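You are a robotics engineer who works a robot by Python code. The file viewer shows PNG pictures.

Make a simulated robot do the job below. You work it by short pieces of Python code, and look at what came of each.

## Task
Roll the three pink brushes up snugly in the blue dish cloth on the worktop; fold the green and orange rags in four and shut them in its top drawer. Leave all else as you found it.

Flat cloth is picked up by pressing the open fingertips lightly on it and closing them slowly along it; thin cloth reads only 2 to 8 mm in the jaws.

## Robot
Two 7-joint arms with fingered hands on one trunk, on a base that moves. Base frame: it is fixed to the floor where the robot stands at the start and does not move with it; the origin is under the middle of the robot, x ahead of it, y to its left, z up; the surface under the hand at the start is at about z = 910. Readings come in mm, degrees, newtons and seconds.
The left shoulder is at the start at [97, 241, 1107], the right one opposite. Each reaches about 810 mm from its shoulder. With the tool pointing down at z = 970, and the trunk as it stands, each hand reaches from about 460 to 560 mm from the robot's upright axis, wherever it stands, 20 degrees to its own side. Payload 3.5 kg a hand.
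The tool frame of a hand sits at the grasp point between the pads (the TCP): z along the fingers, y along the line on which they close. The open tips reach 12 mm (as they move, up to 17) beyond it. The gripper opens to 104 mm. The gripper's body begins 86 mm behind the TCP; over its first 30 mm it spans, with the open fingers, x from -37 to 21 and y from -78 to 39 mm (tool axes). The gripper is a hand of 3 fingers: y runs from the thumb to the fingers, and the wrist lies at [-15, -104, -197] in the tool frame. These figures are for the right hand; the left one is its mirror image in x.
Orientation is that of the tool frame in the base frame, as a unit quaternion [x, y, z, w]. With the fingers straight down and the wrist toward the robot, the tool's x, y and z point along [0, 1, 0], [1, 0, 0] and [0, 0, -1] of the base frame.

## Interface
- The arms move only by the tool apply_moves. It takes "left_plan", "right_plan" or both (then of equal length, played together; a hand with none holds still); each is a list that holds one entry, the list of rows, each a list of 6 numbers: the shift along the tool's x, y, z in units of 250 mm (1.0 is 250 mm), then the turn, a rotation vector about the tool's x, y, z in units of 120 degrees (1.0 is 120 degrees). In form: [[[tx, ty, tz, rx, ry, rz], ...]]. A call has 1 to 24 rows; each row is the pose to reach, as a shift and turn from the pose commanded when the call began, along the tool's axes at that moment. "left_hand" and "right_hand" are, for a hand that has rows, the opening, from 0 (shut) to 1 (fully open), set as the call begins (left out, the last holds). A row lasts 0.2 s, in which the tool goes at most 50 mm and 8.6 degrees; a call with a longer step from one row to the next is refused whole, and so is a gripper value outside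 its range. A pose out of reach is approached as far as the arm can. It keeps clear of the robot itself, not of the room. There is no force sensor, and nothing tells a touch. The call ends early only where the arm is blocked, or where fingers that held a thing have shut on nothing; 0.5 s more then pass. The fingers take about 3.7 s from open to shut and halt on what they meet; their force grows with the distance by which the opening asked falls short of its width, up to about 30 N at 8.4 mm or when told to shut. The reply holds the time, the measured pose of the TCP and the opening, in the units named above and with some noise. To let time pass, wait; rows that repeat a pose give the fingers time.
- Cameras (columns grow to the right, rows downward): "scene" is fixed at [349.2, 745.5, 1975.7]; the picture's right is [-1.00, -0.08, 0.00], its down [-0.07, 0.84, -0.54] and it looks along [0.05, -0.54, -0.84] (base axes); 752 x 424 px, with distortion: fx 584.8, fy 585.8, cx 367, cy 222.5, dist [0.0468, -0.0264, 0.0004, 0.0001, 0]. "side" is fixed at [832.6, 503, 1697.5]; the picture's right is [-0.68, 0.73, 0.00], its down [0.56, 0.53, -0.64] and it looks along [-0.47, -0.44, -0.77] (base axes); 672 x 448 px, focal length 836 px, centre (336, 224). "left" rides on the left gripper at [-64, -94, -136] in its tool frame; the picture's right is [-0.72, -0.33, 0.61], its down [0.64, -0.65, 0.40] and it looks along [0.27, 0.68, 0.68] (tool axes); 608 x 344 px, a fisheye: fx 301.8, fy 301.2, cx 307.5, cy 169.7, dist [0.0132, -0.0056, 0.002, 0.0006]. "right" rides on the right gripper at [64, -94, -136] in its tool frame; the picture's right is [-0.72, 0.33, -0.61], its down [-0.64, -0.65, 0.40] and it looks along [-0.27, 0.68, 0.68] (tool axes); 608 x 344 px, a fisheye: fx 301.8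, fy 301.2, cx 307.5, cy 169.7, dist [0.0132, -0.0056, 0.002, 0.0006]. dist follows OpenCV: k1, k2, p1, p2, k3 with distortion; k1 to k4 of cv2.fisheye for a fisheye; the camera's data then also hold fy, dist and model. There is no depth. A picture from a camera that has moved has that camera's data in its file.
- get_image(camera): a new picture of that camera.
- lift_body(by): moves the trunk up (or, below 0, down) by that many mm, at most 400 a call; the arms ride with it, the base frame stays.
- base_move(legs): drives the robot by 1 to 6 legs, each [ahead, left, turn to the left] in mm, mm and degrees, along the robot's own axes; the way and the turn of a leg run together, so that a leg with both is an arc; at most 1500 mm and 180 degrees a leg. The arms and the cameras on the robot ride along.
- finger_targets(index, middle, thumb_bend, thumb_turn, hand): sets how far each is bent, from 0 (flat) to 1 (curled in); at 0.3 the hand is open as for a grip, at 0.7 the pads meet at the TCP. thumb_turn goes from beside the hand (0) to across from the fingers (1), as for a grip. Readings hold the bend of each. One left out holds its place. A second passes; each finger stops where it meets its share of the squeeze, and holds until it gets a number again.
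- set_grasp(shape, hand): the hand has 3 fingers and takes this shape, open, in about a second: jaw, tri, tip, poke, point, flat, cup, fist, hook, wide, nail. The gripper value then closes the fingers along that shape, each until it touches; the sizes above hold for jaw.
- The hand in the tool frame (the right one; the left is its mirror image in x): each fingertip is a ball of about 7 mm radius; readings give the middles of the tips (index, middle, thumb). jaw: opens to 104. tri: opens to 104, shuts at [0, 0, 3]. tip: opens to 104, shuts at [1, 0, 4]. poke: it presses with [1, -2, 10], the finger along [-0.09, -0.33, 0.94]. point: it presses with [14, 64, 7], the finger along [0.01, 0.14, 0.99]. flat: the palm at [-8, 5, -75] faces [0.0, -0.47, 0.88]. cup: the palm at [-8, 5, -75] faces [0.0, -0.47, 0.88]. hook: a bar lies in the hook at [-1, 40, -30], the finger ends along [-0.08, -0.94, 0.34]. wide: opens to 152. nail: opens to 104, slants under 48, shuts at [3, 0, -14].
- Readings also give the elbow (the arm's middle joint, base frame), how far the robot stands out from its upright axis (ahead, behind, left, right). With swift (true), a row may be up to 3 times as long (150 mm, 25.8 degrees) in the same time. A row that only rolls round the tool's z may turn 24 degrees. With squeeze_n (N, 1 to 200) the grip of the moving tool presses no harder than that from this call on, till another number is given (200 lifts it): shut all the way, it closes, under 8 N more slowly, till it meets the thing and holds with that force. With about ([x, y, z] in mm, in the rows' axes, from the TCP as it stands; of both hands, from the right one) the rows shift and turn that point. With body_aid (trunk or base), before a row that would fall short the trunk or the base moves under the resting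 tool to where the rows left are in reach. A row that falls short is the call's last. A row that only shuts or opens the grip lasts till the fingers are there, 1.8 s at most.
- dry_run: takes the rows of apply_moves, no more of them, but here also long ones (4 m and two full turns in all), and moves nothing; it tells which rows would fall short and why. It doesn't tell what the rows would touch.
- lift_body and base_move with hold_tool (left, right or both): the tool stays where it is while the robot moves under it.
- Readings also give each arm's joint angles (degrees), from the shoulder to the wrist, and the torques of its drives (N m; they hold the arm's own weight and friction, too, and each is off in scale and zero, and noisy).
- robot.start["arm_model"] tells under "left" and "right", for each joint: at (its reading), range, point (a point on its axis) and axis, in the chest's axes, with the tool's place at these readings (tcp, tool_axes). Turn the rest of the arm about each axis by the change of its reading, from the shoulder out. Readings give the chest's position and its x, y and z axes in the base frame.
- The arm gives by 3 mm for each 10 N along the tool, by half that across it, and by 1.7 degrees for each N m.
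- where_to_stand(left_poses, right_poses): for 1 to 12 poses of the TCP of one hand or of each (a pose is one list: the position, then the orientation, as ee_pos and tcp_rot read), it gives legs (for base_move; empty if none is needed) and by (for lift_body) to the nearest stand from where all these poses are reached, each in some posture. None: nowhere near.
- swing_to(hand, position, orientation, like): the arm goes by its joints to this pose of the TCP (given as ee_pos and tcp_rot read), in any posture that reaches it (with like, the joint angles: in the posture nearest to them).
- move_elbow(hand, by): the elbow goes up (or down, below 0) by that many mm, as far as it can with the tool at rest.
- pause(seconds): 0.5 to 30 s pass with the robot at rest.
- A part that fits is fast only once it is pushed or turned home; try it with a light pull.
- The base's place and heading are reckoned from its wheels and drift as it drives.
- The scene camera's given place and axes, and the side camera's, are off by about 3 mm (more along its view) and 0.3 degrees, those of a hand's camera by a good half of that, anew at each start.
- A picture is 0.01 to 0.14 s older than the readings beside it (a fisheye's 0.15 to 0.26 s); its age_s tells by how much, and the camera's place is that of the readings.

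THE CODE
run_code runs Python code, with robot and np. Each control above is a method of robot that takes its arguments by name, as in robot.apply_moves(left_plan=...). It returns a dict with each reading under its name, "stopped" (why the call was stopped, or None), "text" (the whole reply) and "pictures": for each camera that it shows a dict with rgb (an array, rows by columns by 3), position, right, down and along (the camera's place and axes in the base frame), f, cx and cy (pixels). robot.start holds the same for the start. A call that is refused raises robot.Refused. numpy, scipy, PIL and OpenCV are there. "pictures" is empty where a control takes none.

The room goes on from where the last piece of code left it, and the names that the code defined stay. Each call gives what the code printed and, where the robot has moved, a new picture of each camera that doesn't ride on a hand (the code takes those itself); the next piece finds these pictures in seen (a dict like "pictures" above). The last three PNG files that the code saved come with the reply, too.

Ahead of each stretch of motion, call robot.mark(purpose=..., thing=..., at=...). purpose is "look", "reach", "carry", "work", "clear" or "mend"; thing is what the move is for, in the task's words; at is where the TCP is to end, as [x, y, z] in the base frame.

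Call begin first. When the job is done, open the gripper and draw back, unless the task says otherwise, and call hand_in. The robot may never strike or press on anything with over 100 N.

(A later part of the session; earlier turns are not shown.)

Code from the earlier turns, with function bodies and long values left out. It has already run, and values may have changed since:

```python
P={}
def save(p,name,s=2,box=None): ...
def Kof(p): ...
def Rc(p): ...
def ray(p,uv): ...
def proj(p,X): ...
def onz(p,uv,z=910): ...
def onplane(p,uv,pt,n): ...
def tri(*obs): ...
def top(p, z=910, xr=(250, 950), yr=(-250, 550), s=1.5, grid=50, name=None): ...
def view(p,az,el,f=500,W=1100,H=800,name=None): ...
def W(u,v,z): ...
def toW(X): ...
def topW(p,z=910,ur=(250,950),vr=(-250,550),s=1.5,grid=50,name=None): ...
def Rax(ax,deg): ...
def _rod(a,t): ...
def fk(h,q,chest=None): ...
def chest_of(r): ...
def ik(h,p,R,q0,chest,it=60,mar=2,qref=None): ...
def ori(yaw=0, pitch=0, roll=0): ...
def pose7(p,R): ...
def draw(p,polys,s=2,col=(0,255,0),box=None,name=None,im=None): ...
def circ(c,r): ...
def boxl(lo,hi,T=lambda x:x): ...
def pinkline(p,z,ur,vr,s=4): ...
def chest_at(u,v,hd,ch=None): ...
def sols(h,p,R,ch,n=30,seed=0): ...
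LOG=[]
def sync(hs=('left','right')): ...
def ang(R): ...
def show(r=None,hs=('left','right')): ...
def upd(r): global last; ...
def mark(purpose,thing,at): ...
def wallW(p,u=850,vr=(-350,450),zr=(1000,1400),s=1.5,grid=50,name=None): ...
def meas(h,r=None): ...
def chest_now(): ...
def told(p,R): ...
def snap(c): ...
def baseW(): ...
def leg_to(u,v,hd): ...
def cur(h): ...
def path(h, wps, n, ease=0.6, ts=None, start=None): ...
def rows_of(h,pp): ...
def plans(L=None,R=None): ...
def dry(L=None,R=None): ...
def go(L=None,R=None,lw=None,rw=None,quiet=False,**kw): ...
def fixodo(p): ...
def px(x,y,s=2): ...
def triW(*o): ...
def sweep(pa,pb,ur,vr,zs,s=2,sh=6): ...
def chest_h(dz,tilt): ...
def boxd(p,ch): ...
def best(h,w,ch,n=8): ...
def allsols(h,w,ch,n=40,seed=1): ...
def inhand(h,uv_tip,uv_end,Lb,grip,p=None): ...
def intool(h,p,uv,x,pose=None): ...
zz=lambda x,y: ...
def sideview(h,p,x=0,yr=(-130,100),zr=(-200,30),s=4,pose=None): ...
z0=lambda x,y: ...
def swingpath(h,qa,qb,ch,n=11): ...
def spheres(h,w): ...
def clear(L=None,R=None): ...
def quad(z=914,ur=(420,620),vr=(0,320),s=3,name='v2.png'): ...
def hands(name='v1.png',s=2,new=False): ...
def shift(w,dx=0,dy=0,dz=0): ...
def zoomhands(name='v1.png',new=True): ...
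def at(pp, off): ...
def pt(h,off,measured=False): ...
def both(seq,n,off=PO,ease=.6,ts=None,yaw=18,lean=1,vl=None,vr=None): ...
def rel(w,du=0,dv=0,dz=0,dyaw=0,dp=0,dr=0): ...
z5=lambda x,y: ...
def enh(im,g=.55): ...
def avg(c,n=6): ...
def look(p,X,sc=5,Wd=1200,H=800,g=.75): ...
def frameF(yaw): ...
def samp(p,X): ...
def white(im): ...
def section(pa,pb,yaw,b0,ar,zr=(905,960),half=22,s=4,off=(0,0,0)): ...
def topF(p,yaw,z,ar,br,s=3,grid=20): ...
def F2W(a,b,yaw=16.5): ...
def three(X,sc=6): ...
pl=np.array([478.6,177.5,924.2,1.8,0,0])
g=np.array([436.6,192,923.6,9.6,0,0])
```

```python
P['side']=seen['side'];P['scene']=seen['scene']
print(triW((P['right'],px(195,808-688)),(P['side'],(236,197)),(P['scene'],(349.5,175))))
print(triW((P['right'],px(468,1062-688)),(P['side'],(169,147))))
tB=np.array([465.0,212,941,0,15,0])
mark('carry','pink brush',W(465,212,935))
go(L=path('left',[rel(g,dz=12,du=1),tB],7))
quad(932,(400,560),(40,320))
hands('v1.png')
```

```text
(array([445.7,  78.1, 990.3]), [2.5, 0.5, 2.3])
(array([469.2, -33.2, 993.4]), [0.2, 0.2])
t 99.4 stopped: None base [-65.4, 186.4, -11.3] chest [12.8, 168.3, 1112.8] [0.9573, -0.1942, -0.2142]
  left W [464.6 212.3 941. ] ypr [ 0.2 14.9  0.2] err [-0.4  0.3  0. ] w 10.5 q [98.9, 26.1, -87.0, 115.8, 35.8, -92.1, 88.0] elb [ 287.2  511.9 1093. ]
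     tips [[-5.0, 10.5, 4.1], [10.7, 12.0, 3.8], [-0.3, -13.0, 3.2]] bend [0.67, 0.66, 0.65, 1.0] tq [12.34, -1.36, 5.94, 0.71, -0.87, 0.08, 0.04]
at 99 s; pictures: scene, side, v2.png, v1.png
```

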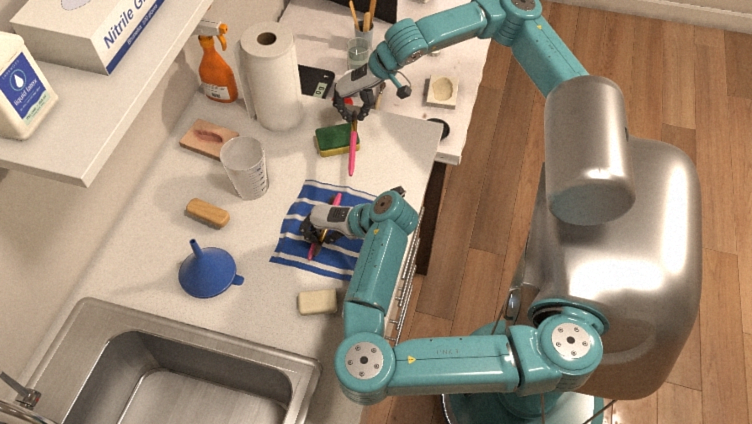

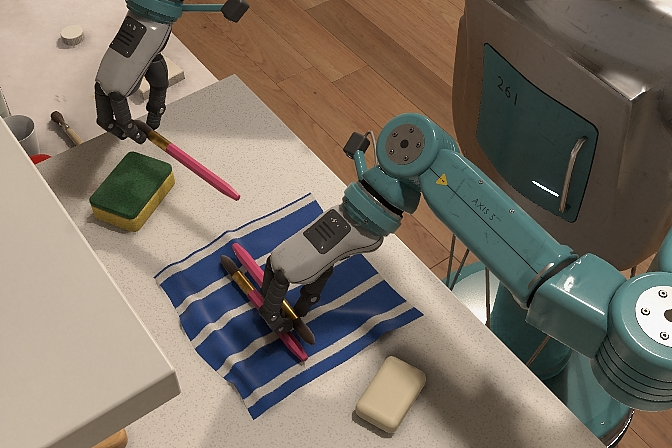

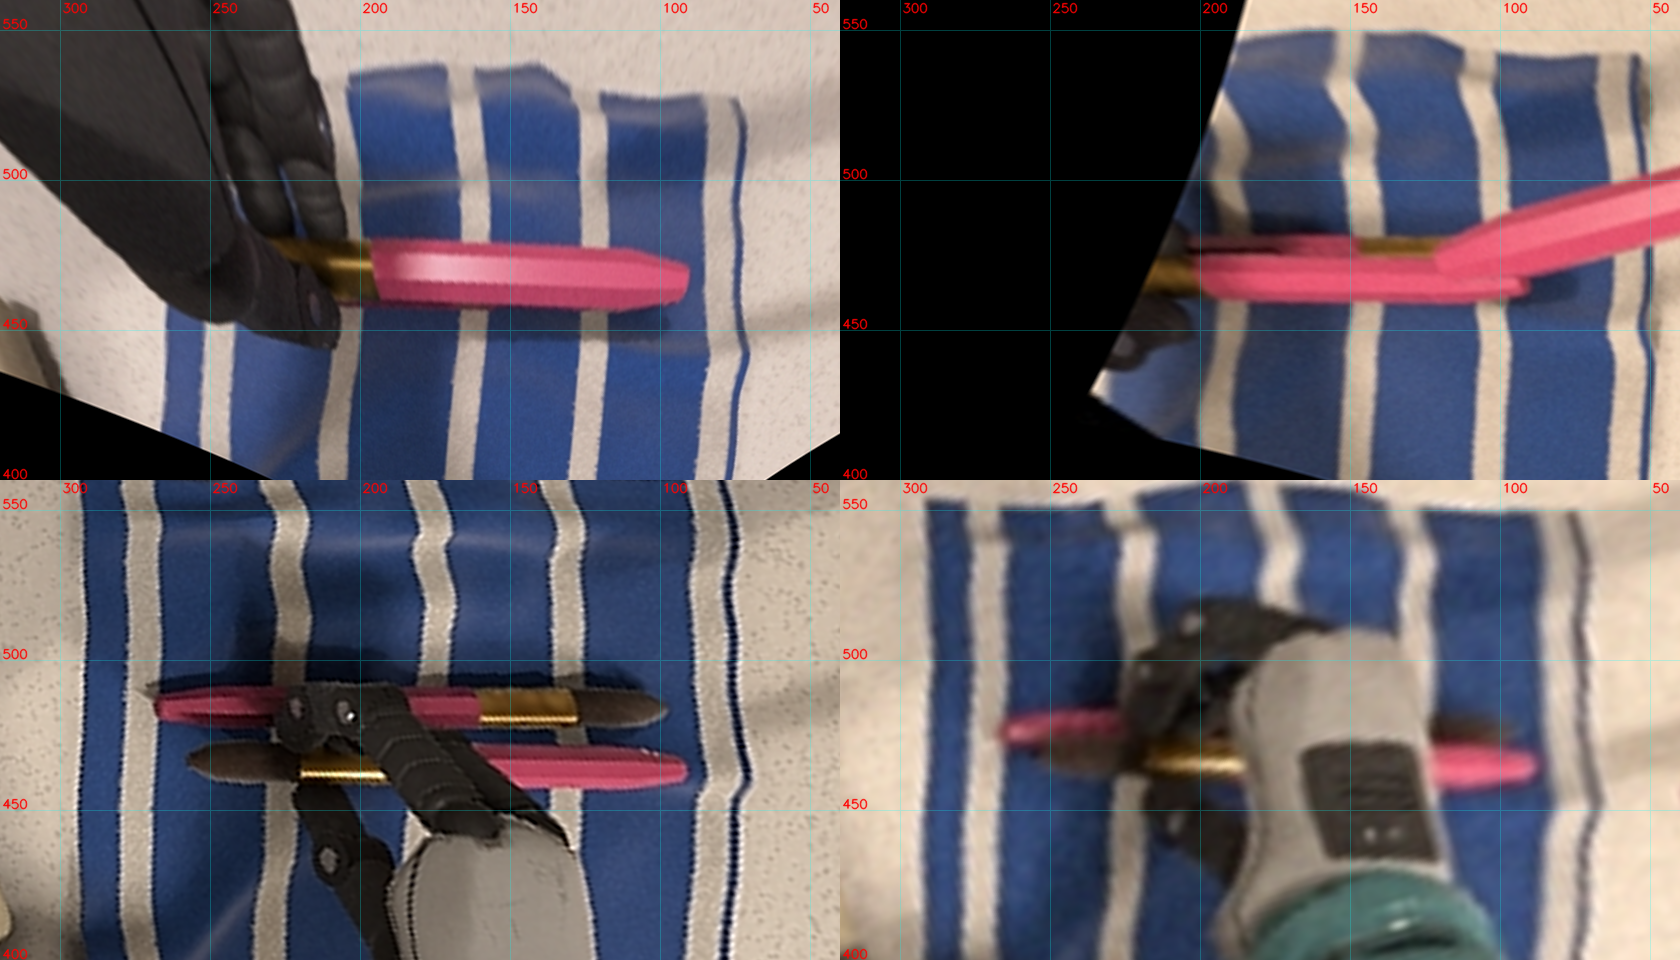

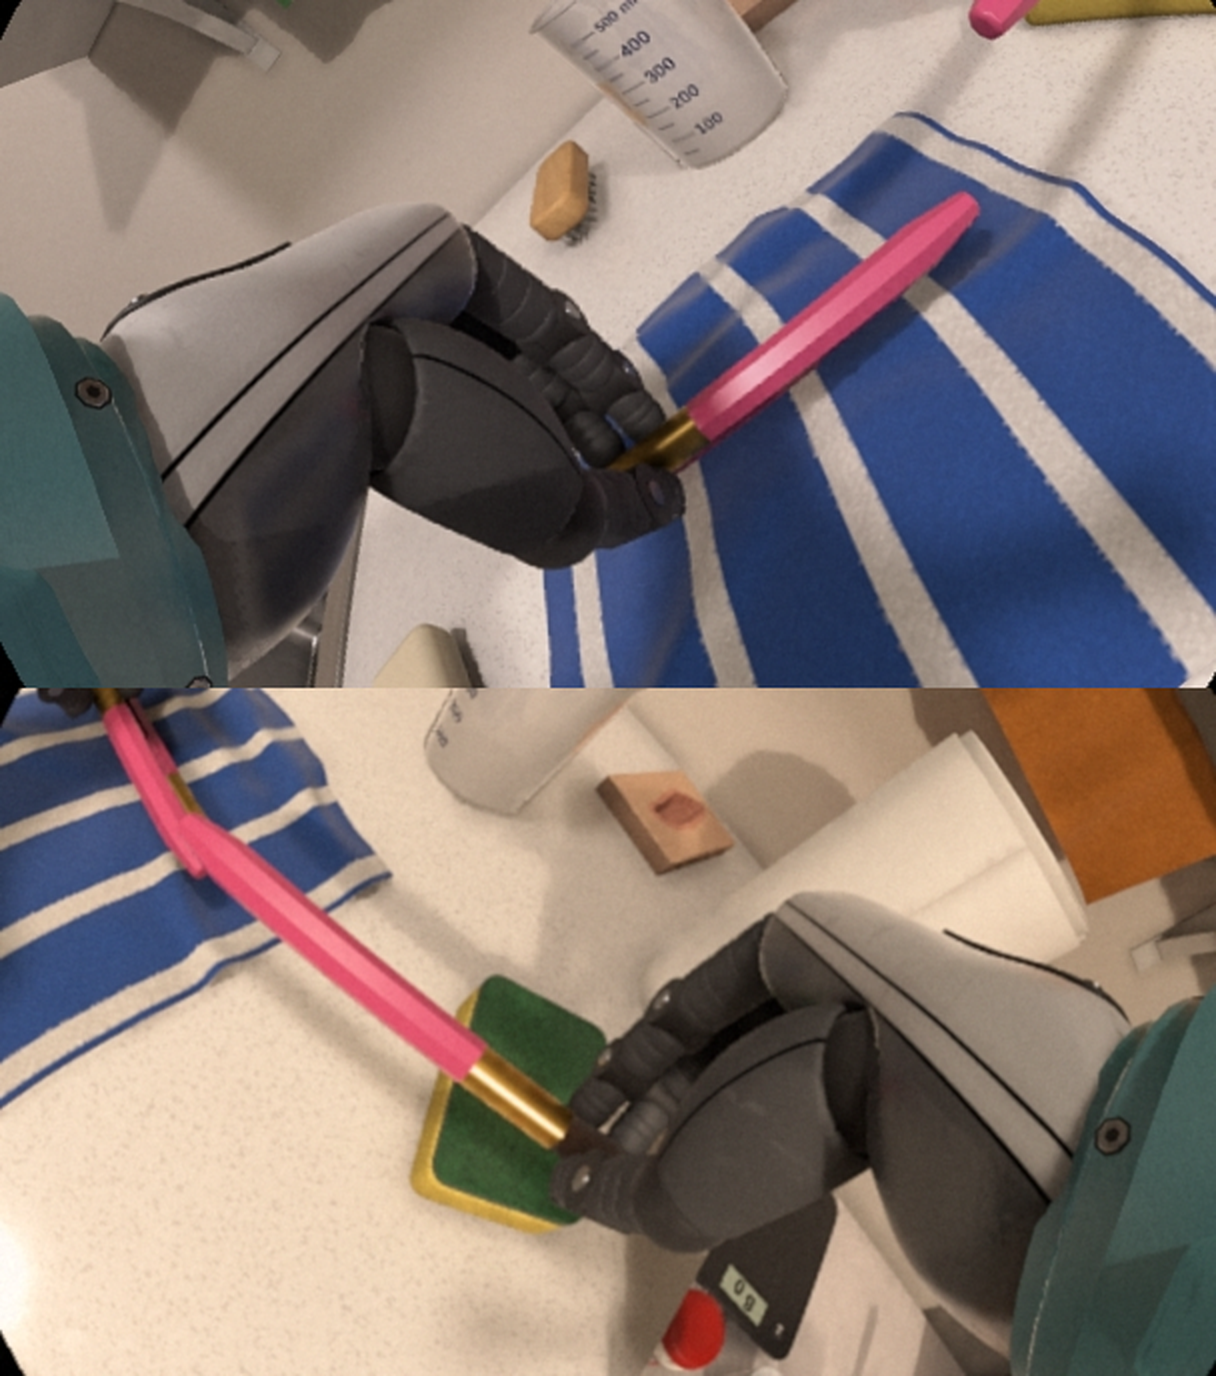

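```python
t2=np.array([464.6,212.5,933.8,0,15,0])
go(L=path('left',[t2],2),quiet=True)
mark('clear','pink brush',W(515,300,1000))
go(L=np.array([t2]),lw=19,quiet=True)
Lp=path('left',[rel(t2,dz=25,dv=4),(515,300,1000,-30,0,0)],7)
clear(Lp,None)
go(L=Lp,lw=39)
quad(918,(400,600),(40,320))
hands('v1.png')
```

```text
clear {'hands': (163, 0, (0, 0))}
Traceback (most recent call last):
  File "code57", line 7, in <module>
    go(L=Lp,lw=39)
    ~~^^^^^^^^^^^^
  File "code10", line 54, in go
    r=upd(robot.apply_moves(**k,**kw))
          ~~~~~~~~~~~~~~~~~^^^^^^^^^^
Refused: row 5 steps farther than a row can; nothing moved
at 101 s; pictures: scene, side
```

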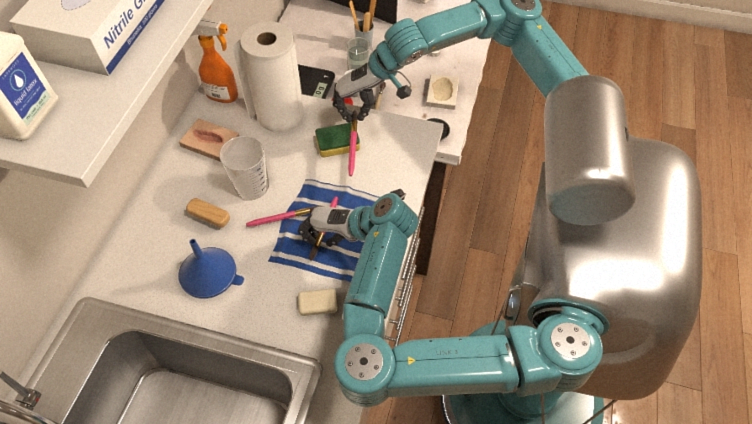

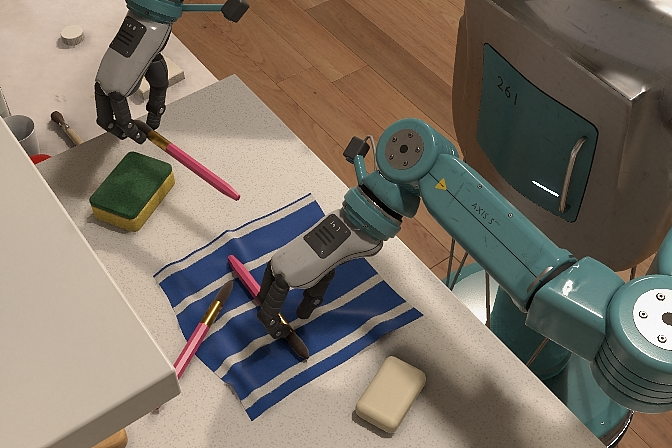

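```python
show()
for r in LOG[-3:]:
    try:
        print({k:r[k] for k in r if k not in ('pictures','text')} if isinstance(r,dict) else r)
    except Exception as e: print(e)
quad(918,(400,700),(40,320))
hands('v1.png')
```

```text
t 101.3 stopped: None base [-65.4, 186.4, -11.3] chest [12.7, 168.1, 1112.8] [0.9573, -0.1941, -0.2142]
  left W [464.5 212.3 934. ] ypr [ 0.1 14.8  0.1] err [-0.1 -0.2  0.2] w 17.7 q [98.0, 26.1, -87.4, 115.7, 34.9, -91.8, 88.3] elb [ 287.2  511.9 1088. ]
     tips [[-6.8, 17.1, 3.8], [11.3, 16.2, 4.0], [-0.7, -16.7, 1.8]] bend [0.62, 0.63, 0.63, 1.0] tq [12.59, -1.59, 5.95, 0.67, -0.79, 0.0, 0.02]
  right W [479.3 -74.8 999.7] ypr [12.9 -0.   0. ] err [-0.7  0.2 -0.3] w 8.7 q [112.6, 54.1, -86.5, 105.5, -104.5, 70.9, -139.1] elb [ 192.1 -302.4 1146. ]
     tips [[6.4, 9.7, 4.4], [-11.2, 11.0, 3.8], [-0.4, -14.3, 3.1]] bend [0.67, 0.67, 0.65, 1.0] tq [12.28, -0.69, 6.36, 0.32, -0.26, -0.48, 0.1]
{'stopped': None, 'time': 99.4, 'left_ee_pos': [499.9, 127.9, 941.0], 'left_tcp_rot': [0.763, 0.634, 0.084, 0.099], 'left_width': 10.5, 'left_shape': 'jaw', 'left_bend': [0.67, 0.66, 0.65, 1.0], 'left_fingertips': [[-5.0, 10.5, 4.1], [10.7, 12.0, 3.8], [-0.3, -13.0, 3.2]], 'left_joint angles': [98.9, 26.1, -87.0, 115.8, 35.8, -92.1, 88.0], 'left_joint torques': [12.34, -1.36, 5.94, 0.71, -0.87, 0.08, 0.04], 'left_elbow': [378.0, 449.0, 1093.0], 'right_ee_pos': [460.7, -156.8, 999.7], 'right_tcp_rot': [0.694, 0.72, 0.0, 0.0], 'right_width': 8.7, 'right_shape': 'jaw', 'right_bend': [0.67, 0.67, 0.65, 1.0], 'right_fingertips': [[6.4, 9.7, 4.4], [-11.2, 11.0, 3.8], [-0.4, -14.3, 3.1]], 'right_joint angles': [112.6, 54.1, -86.5, 105.5, -104.5, 70.9, -139.2], 'right_joint torques': [12.31, -0.73, 6.38, 0.21, -0.28, -0.45, 0.11], 'right_elbow': [131.0, -334.0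, 1146.0], "left joints allow a turn about the tool's z of": [230.0, -100.0], 'trunk travel left (down, up)': [-206.0, 548.0], 'robot x, y, heading': [-65.4, 186.4, -11.3], 'stands out': [630.0, 240.0, 400.0, 530.0], 'chest position': [12.8, 168.3, 1112.8], 'chest axes': [[0.9573, -0.1942, -0.2142], [0.1988, 0.98, -0.0001], [0.21, -0.0425, 0.9768]]}
{'stopped': None, 'time': 100.1, 'left_ee_pos': [499.8, 127.8, 933.9], 'left_tcp_rot': [0.763, 0.633, 0.083, 0.099], 'left_width': 10.5, 'left_shape': 'jaw', 'left_bend': [0.67, 0.66, 0.65, 1.0], 'left_fingertips': [[-5.0, 10.5, 4.1], [10.7, 12.0, 3.8], [-0.3, -13.0, 3.2]], 'left_joint angles': [98.0, 26.1, -87.5, 115.7, 34.9, -91.8, 88.4], 'left_joint torques': [12.43, -1.13, 5.92, 0.74, -0.85, 0.04, 0.08], 'left_elbow': [378.0, 449.0, 1088.0], 'right_ee_pos': [460.7, -156.9, 999.7], 'right_tcp_rot': [0.694, 0.72, 0.0, 0.0], 'right_width': 8.7, 'right_shape': 'jaw', 'right_bend': [0.67, 0.67, 0.65, 1.0], 'right_fingertips': [[6.4, 9.7, 4.4], [-11.2, 11.0, 3.8], [-0.4, -14.3, 3.1]], 'right_joint angles': [112.6, 54.1, -86.5, 105.5, -104.5, 70.9, -139.1], 'right_joint torques': [12.17, -0.86, 6.49, 0.11, -0.25, -0.49, 0.11], 'right_elbow': [132.0, -333.0, 1146.0], "left joints allow a turn about the tool's z of": [230.0, -100.0], 'trunk travel left (down, up)': [-206.0, 548.0], 'robot x, y, heading': [-65.4, 186.4, -11.3], 'stands out': [630.0, 240.0, 400.0, 530.0], 'chest position': [12.7, 168.2, 1112.8], 'chest axes': [[0.9573, -0.1941, -0.2142], [0.1988, 0.98, 0.0], [0.21, -0.0426, 0.9768]]}
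{'stopped': None, 'time': 101.3, 'left_ee_pos': [499.8, 127.9, 934.0], 'left_tcp_rot': [0.763, 0.633, 0.083, 0.099], 'left_width': 17.7, 'left_shape': 'jaw', 'left_bend': [0.62, 0.63, 0.63, 1.0], 'left_fingertips': [[-6.8, 17.1, 3.8], [11.3, 16.2, 4.0], [-0.7, -16.7, 1.8]], 'left_joint angles': [98.0, 26.1, -87.4, 115.7, 34.9, -91.8, 88.3], 'left_joint torques': [12.59, -1.59, 5.95, 0.67, -0.79, 0.0, 0.02], 'left_elbow': [378.0, 449.0, 1088.0], 'right_ee_pos': [460.6, -156.9, 999.7], 'right_tcp_rot': [0.694, 0.72, 0.0, 0.0], 'right_width': 8.7, 'right_shape': 'jaw', 'right_bend': [0.67, 0.67, 0.65, 1.0], 'right_fingertips': [[6.4, 9.7, 4.4], [-11.2, 11.0, 3.8], [-0.4, -14.3, 3.1]], 'right_joint angles': [112.6, 54.1, -86.5, 105.5, -104.5, 70.9, -139.1], 'right_joint torques': [12.28, -0.69, 6.36, 0.32, -0.26, -0.48, 0.1], 'right_elbow': [132.0, -333.0, 1146.0], "left joints allow a turn about the tool's z of": [230.0, -100.0], 'trunk travel left (down, up)': [-206.0, 548.0], 'robot x, y, heading': [-65.4, 186.4, -11.3], 'stands out': [630.0, 240.0, 400.0, 530.0], 'chest position': [12.7, 168.1, 1112.8], 'chest axes': [[0.9573, -0.1941, -0.2142], [0.1988, 0.98, 0.0], [0.2099, -0.0426, 0.9768]]}
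at 101 s; pictures: v2.png, v1.png
```

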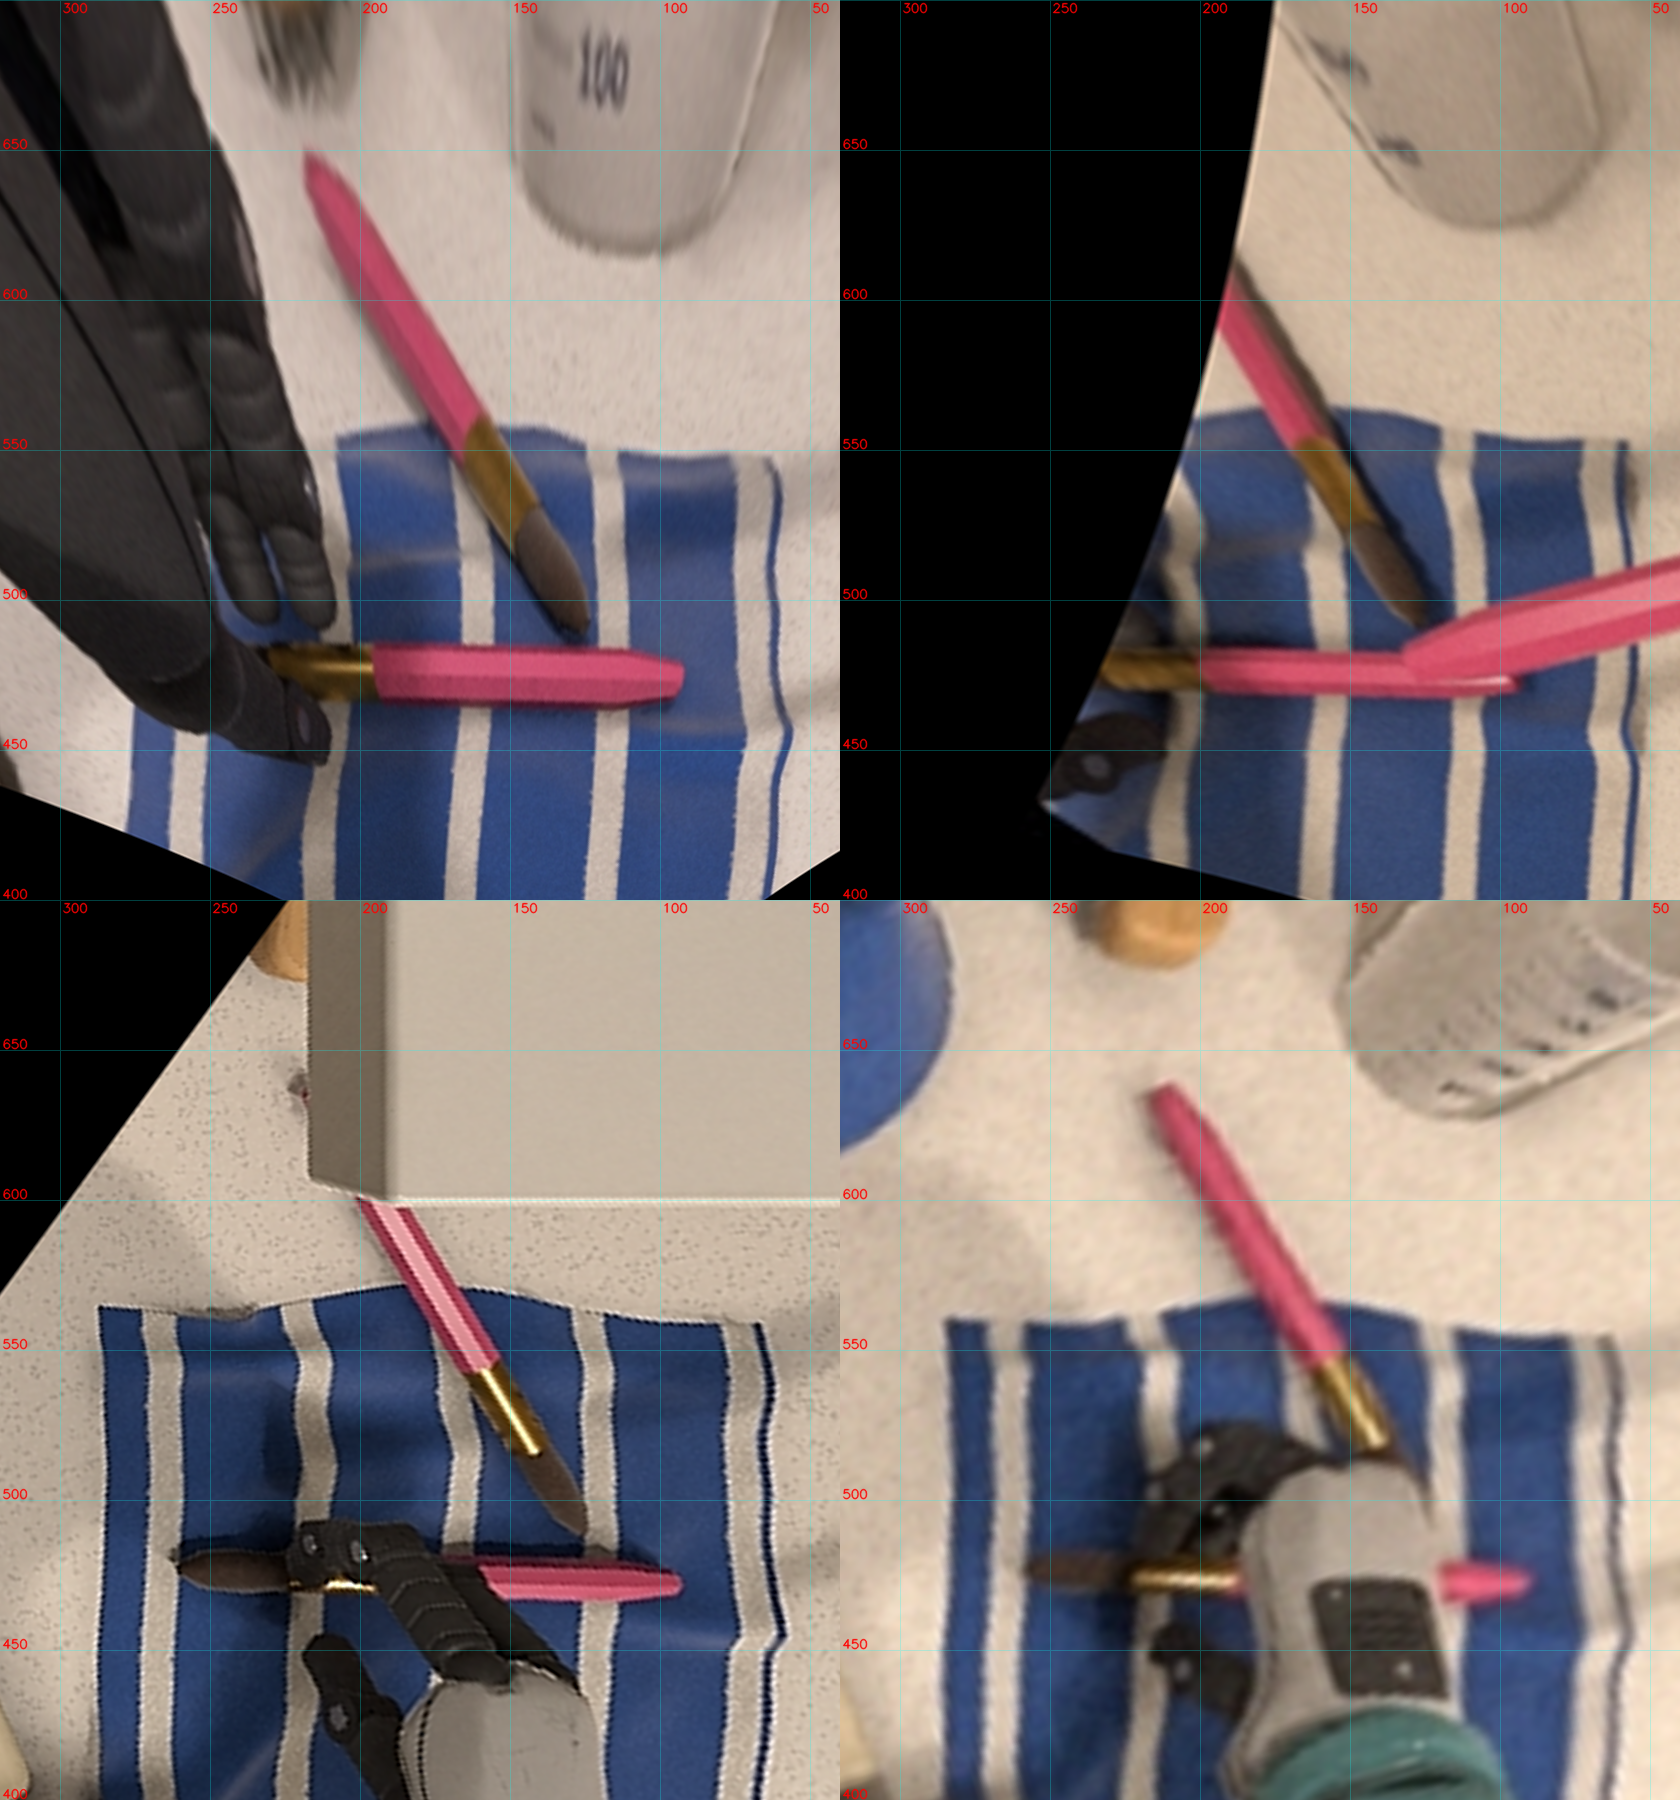

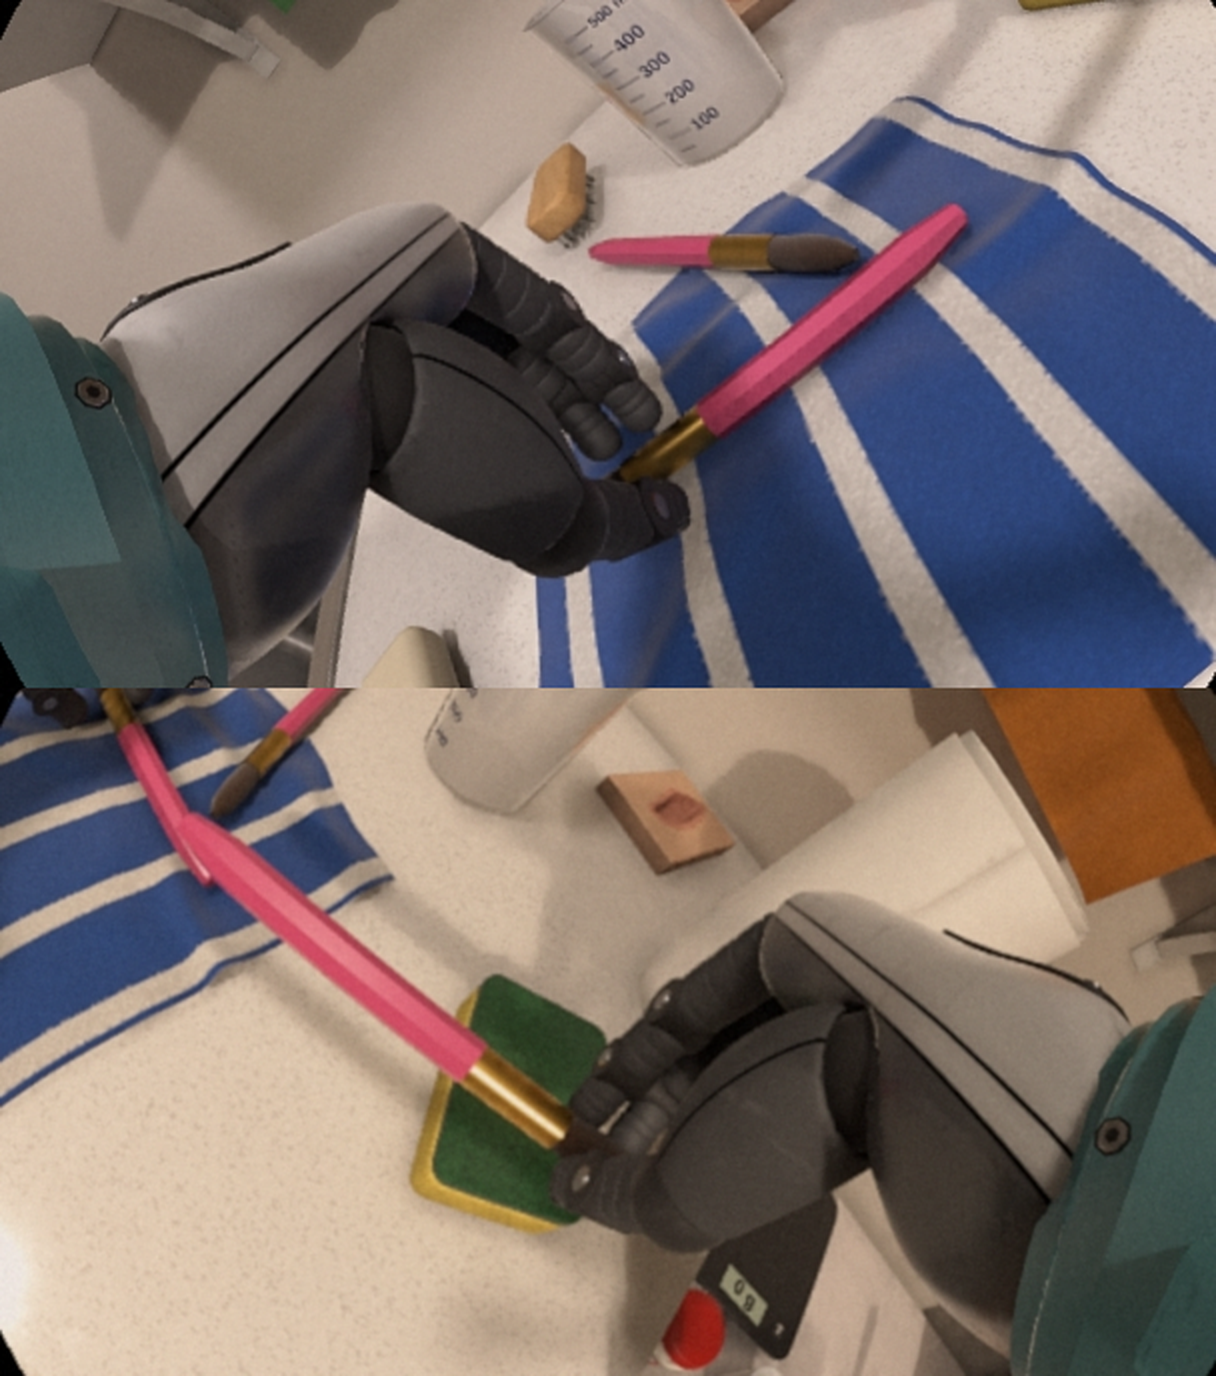

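```python
print(triW((P['left'],px(857,255)),(P['right'],px(216,815-688)),(P['side'],(231,280))))
print(triW((P['left'],px(590,253)),(P['scene'],(247,224.5))))
print(triW((P['left'],px(710,251)),(P['right'],px(290,738-688)),(P['side'],(205,324))))
gA=np.array([585,182.5,923.2,-59.5,0,0])
Lp=path('left',[rel(t2,dz=20,du=4),(540,192,962,-38,5,0),rel(gA,dz=22)],12)
clear(np.vstack([Lp,[gA]]),None); dry(np.vstack([Lp,[gA]]),None)
```

```text
(array([490.4, 125.2, 918.9]), [0.9, 1.9, 1.3])
(array([632.8, 215.4, 921.9]), [0.2, 0.2])
(array([547.9, 160.2, 921.5]), [2.6, 5.3, 3.9])
clear {'l-cup': (10, 12, 8), 'hands': (159, 1, (0, 0))}
DRY: every row is in reach
left fingertips at the last pose, as now bent (base frame): [[613.0, 58.0, 919.0], [628.0, 65.0, 919.0], [607.0, 92.0, 920.0]]
at 101 s; pictures: scene, side
```

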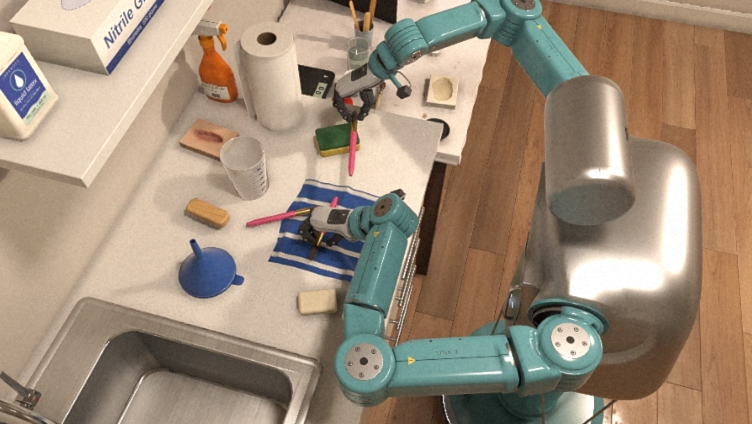

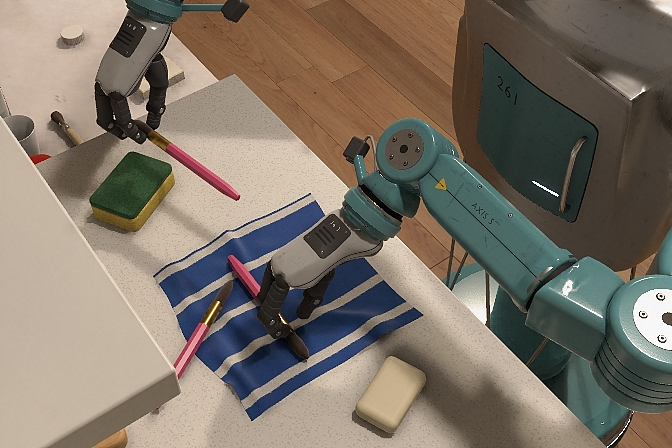

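```python
gA=np.array([583,183.5,924.3,-58,6,0])
Lp=path('left',[rel(t2,dz=20,du=4),(540,192,962,-38,9,0),rel(gA,dz=22)],12)
clear(np.vstack([Lp,[gA]]),None)
mark('mend','pink brush',W(*gA[:3]))
go(L=Lp,lw=24)
quad(919,(450,680),(60,320))
hands('v1.png')
```

```text
clear {'l-cup': (17, 11, 8), 'hands': (159, 1, (0, 0))}
Traceback (most recent call last):
  File "code60", line 5, in <module>
    go(L=Lp,lw=24)
    ~~^^^^^^^^^^^^
  File "code10", line 54, in go
    r=upd(robot.apply_moves(**k,**kw))
          ~~~~~~~~~~~~~~~~~^^^^^^^^^^
Refused: row 6 steps farther than a row can; nothing moved
at 101 s; pictures: scene, side
```

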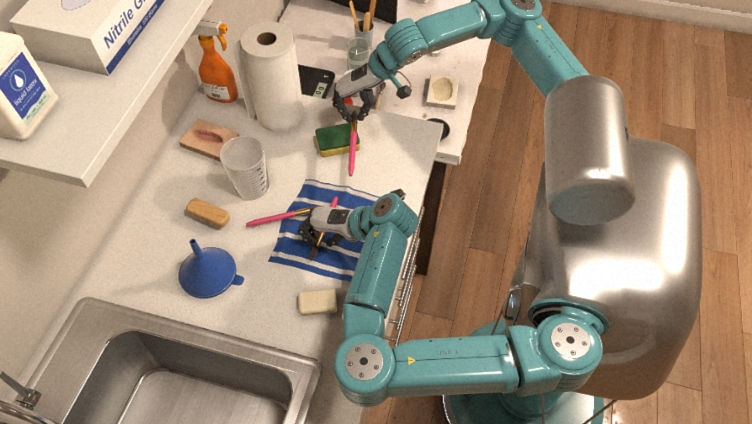

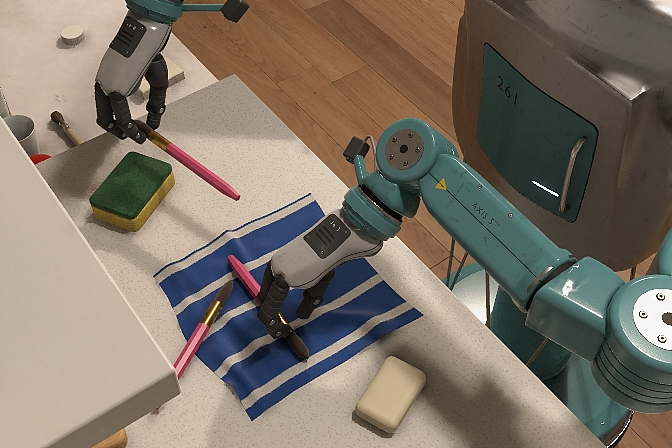

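```python
def steps(h,pp):
    pp=np.vstack([cur(h),pp]); d=np.linalg.norm(np.diff(pp[:,:3],axis=0),axis=1)
    from scipy.spatial.transform import Rotation as Ro
    Rs=[ori(*w[3:]) for w in pp]; a=[np.degrees(Ro.from_matrix(Rs[i].T@Rs[i+1]).magnitude()) for i in range(len(Rs)-1)]
    return d.max(),max(a)
def fit(h,wps,n=3,**k):
    while True:
        pp=path(h,wps,n,**k); d,a=steps(h,pp)
        if (d<46 and a<8.2) or n>=60: return pp
        n+=1
Lp=fit('left',[rel(t2,dz=20,du=4),(540,192,962,-38,9,0),rel(gA,dz=22)],12); print(len(Lp))
go(L=Lp,lw=24)
quad(919,(450,680),(60,320))
hands('v1.png')
```

```text
14
t 104.6 stopped: None base [-65.4, 186.4, -11.3] chest [12.9, 168.2, 1112.1] [0.9571, -0.1941, -0.2149]
  left W [583.  183.1 946.3] ypr [-58.1   6.   -0.2] err [-0.  -0.4  0. ] w 22.5 q [98.4, 15.4, -75.5, 55.4, 94.1, -58.4, -21.8] elb [ 301.6  457.6 1094. ]
     tips [[-6.0, 18.8, 3.7], [10.5, 19.2, 3.9], [0.3, -20.0, 3.2]] bend [0.61, 0.61, 0.62, 1.0] tq [16.85, -1.92, 5.26, 1.17, 0.3, 0.4, 0.0]
at 105 s; pictures: scene, side, v2.png, v1.png
```

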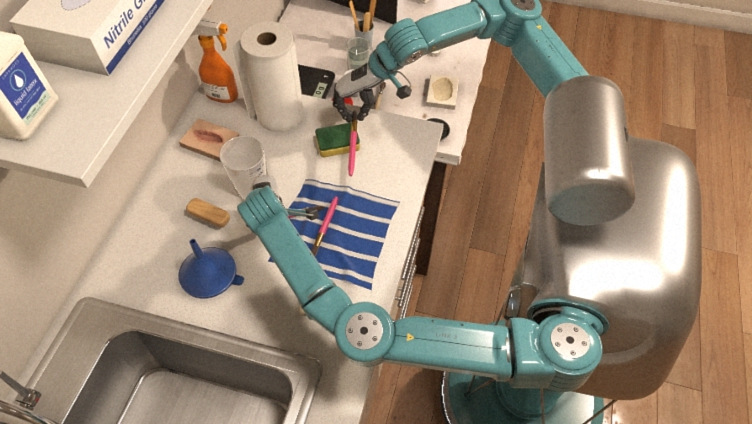

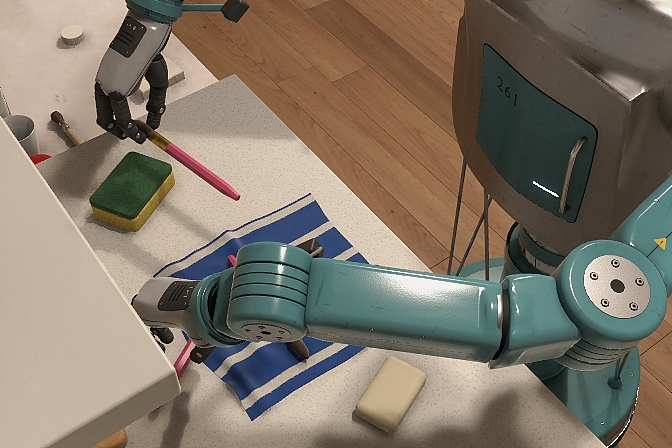

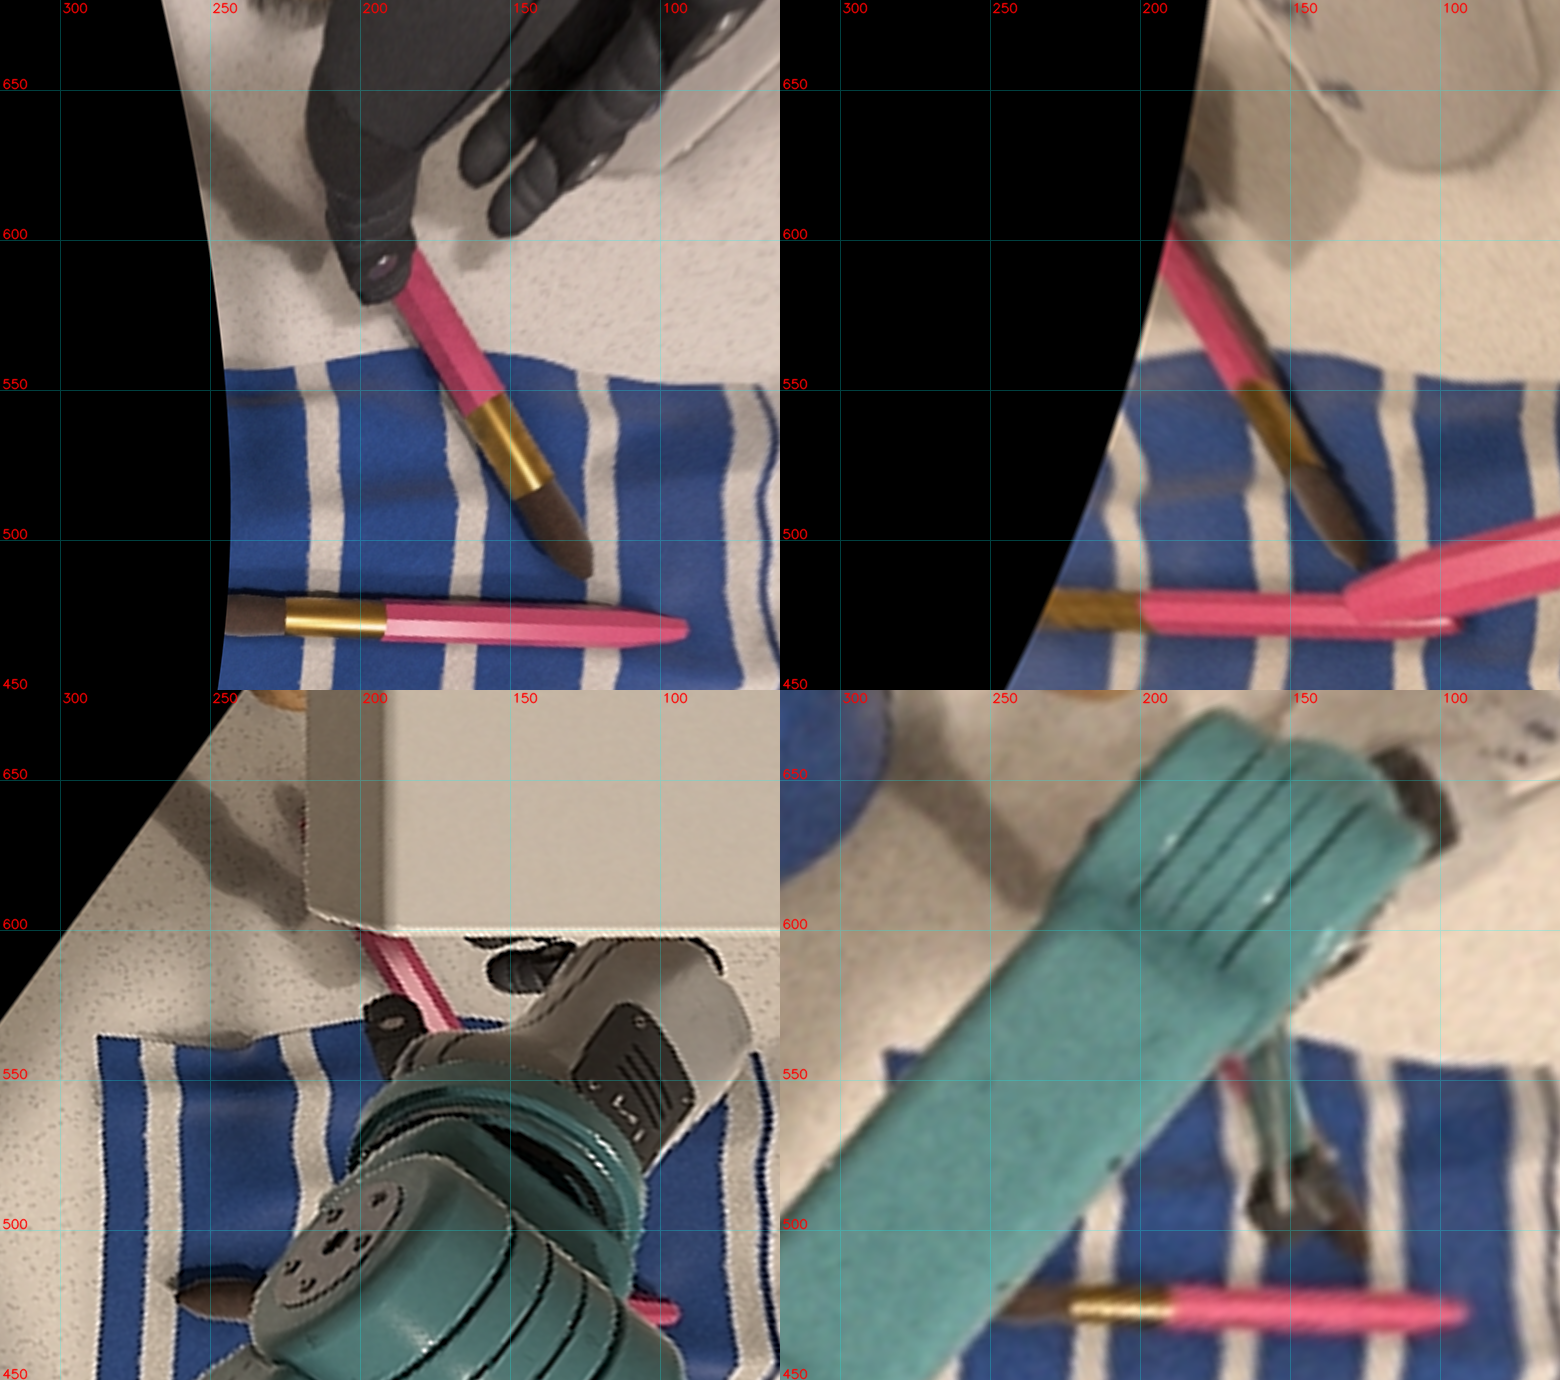

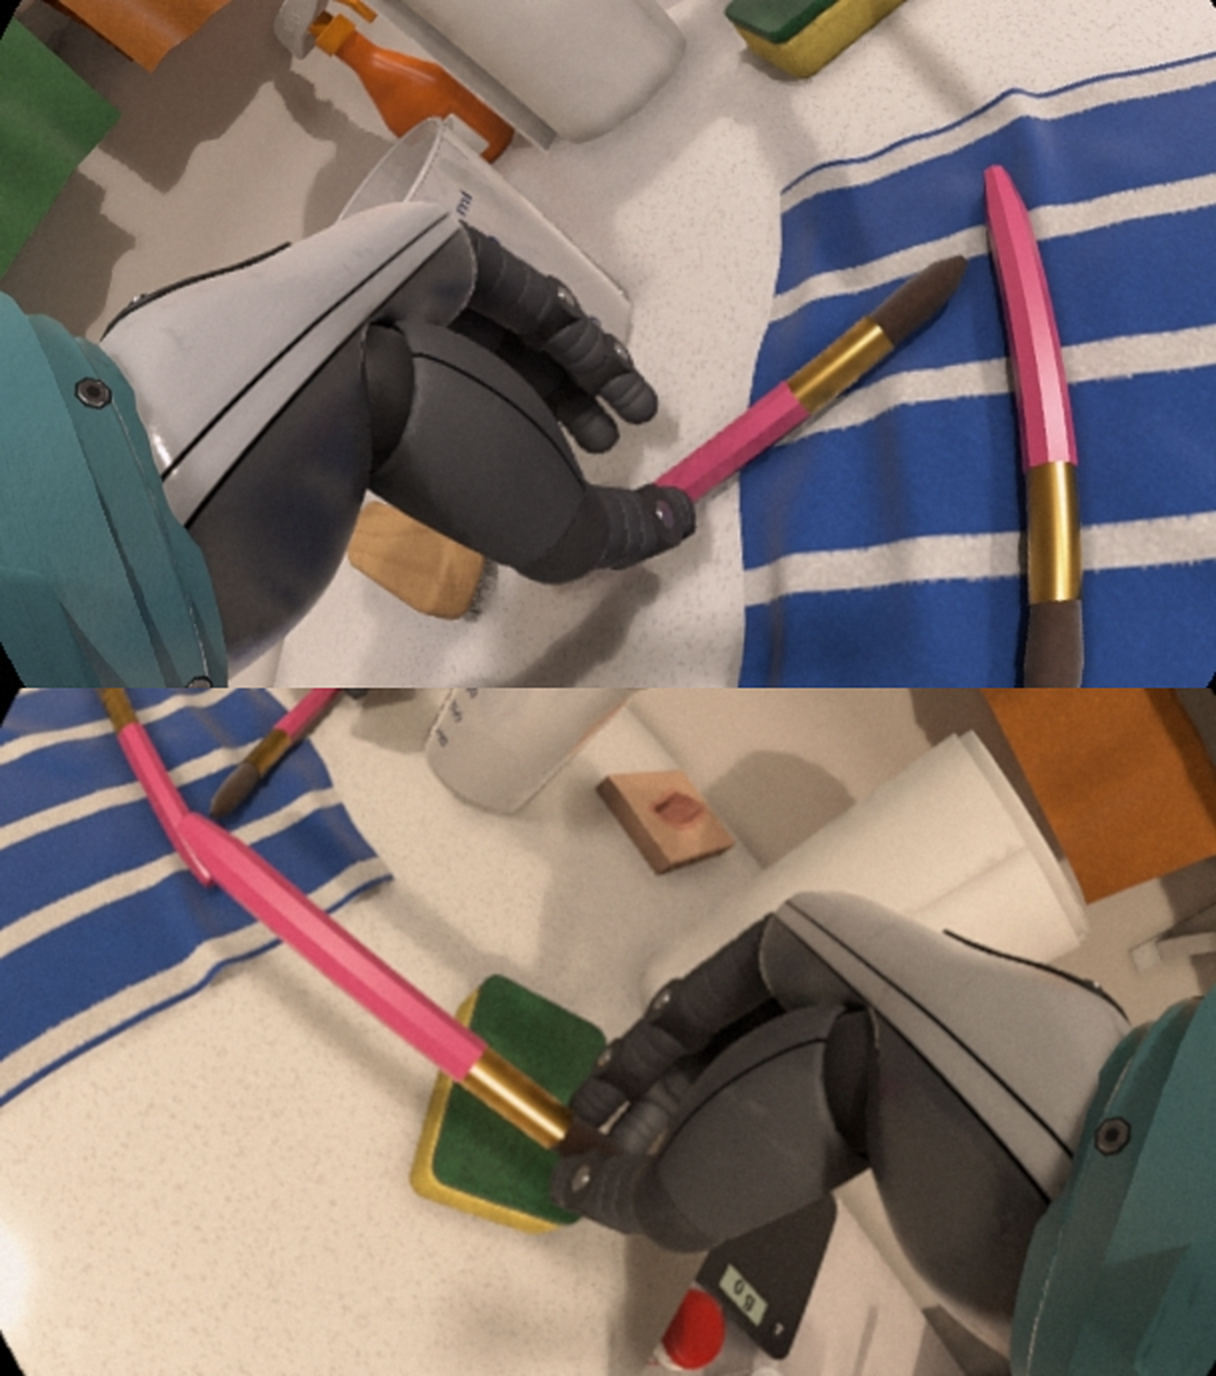

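```python
gA=np.array([583,183.3,924.2,-58,6,0])
go(L=path('left',[gA],4),quiet=True)
go(L=np.array([gA]),lw=0,squeeze_n=7)
tA=np.array([456.8,199,944,-1.6,15,0])
Lp=fit('left',[rel(gA,dz=24,du=-3),(520,192,958,-30,11,0),tA],12); print(len(Lp)); clear(Lp,None)
mark('carry','pink brush',W(457,199,937))
go(L=Lp)
quad(938,(400,560),(40,320))
hands('v1.png')
```

```text
t 107.1 stopped: None base [-65.4, 186.4, -11.3] chest [12.9, 168.1, 1112.0] [0.9571, -0.1941, -0.2149]
  left W [582.8 183.2 924.2] ypr [-58.    5.9  -0.2] err [-0.2 -0.1  0. ] w 8.7 q [96.1, 15.6, -75.6, 55.9, 93.0, -56.5, -22.2] elb [ 301.4  458.6 1082. ]
     tips [[-6.0, 10.9, 4.8], [10.4, 12.8, 4.3], [0.1, -14.4, 2.8]] bend [0.66, 0.66, 0.66, 1.0] tq [15.78, -1.23, 5.17, 1.5, 0.21, 0.52, 0.02]
14
clear {'l-cup': (18, 0, 8), 'hands': (157, 13, (0, 0))}
t 110.4 stopped: None base [-65.4, 186.4, -11.3] chest [12.9, 168.0, 1112.2] [0.9572, -0.1941, -0.2148]
  left W [456.5 199.3 944.4] ypr [-1.5 15.1 -0.1] err [-0.3  0.3  0.4] w 9.3 q [101.0, 24.8, -88.6, 116.6, 37.1, -91.5, 89.7] elb [ 290.4  505.4 1102. ]
     tips [[-5.8, 10.8, 4.2], [10.0, 11.8, 4.2], [0.1, -14.4, 2.8]] bend [0.67, 0.66, 0.66, 1.0] tq [12.16, -1.2, 5.94, 0.65, -0.84, 0.1, 0.0]
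at 110 s; pictures: scene, side, v2.png, v1.png
```

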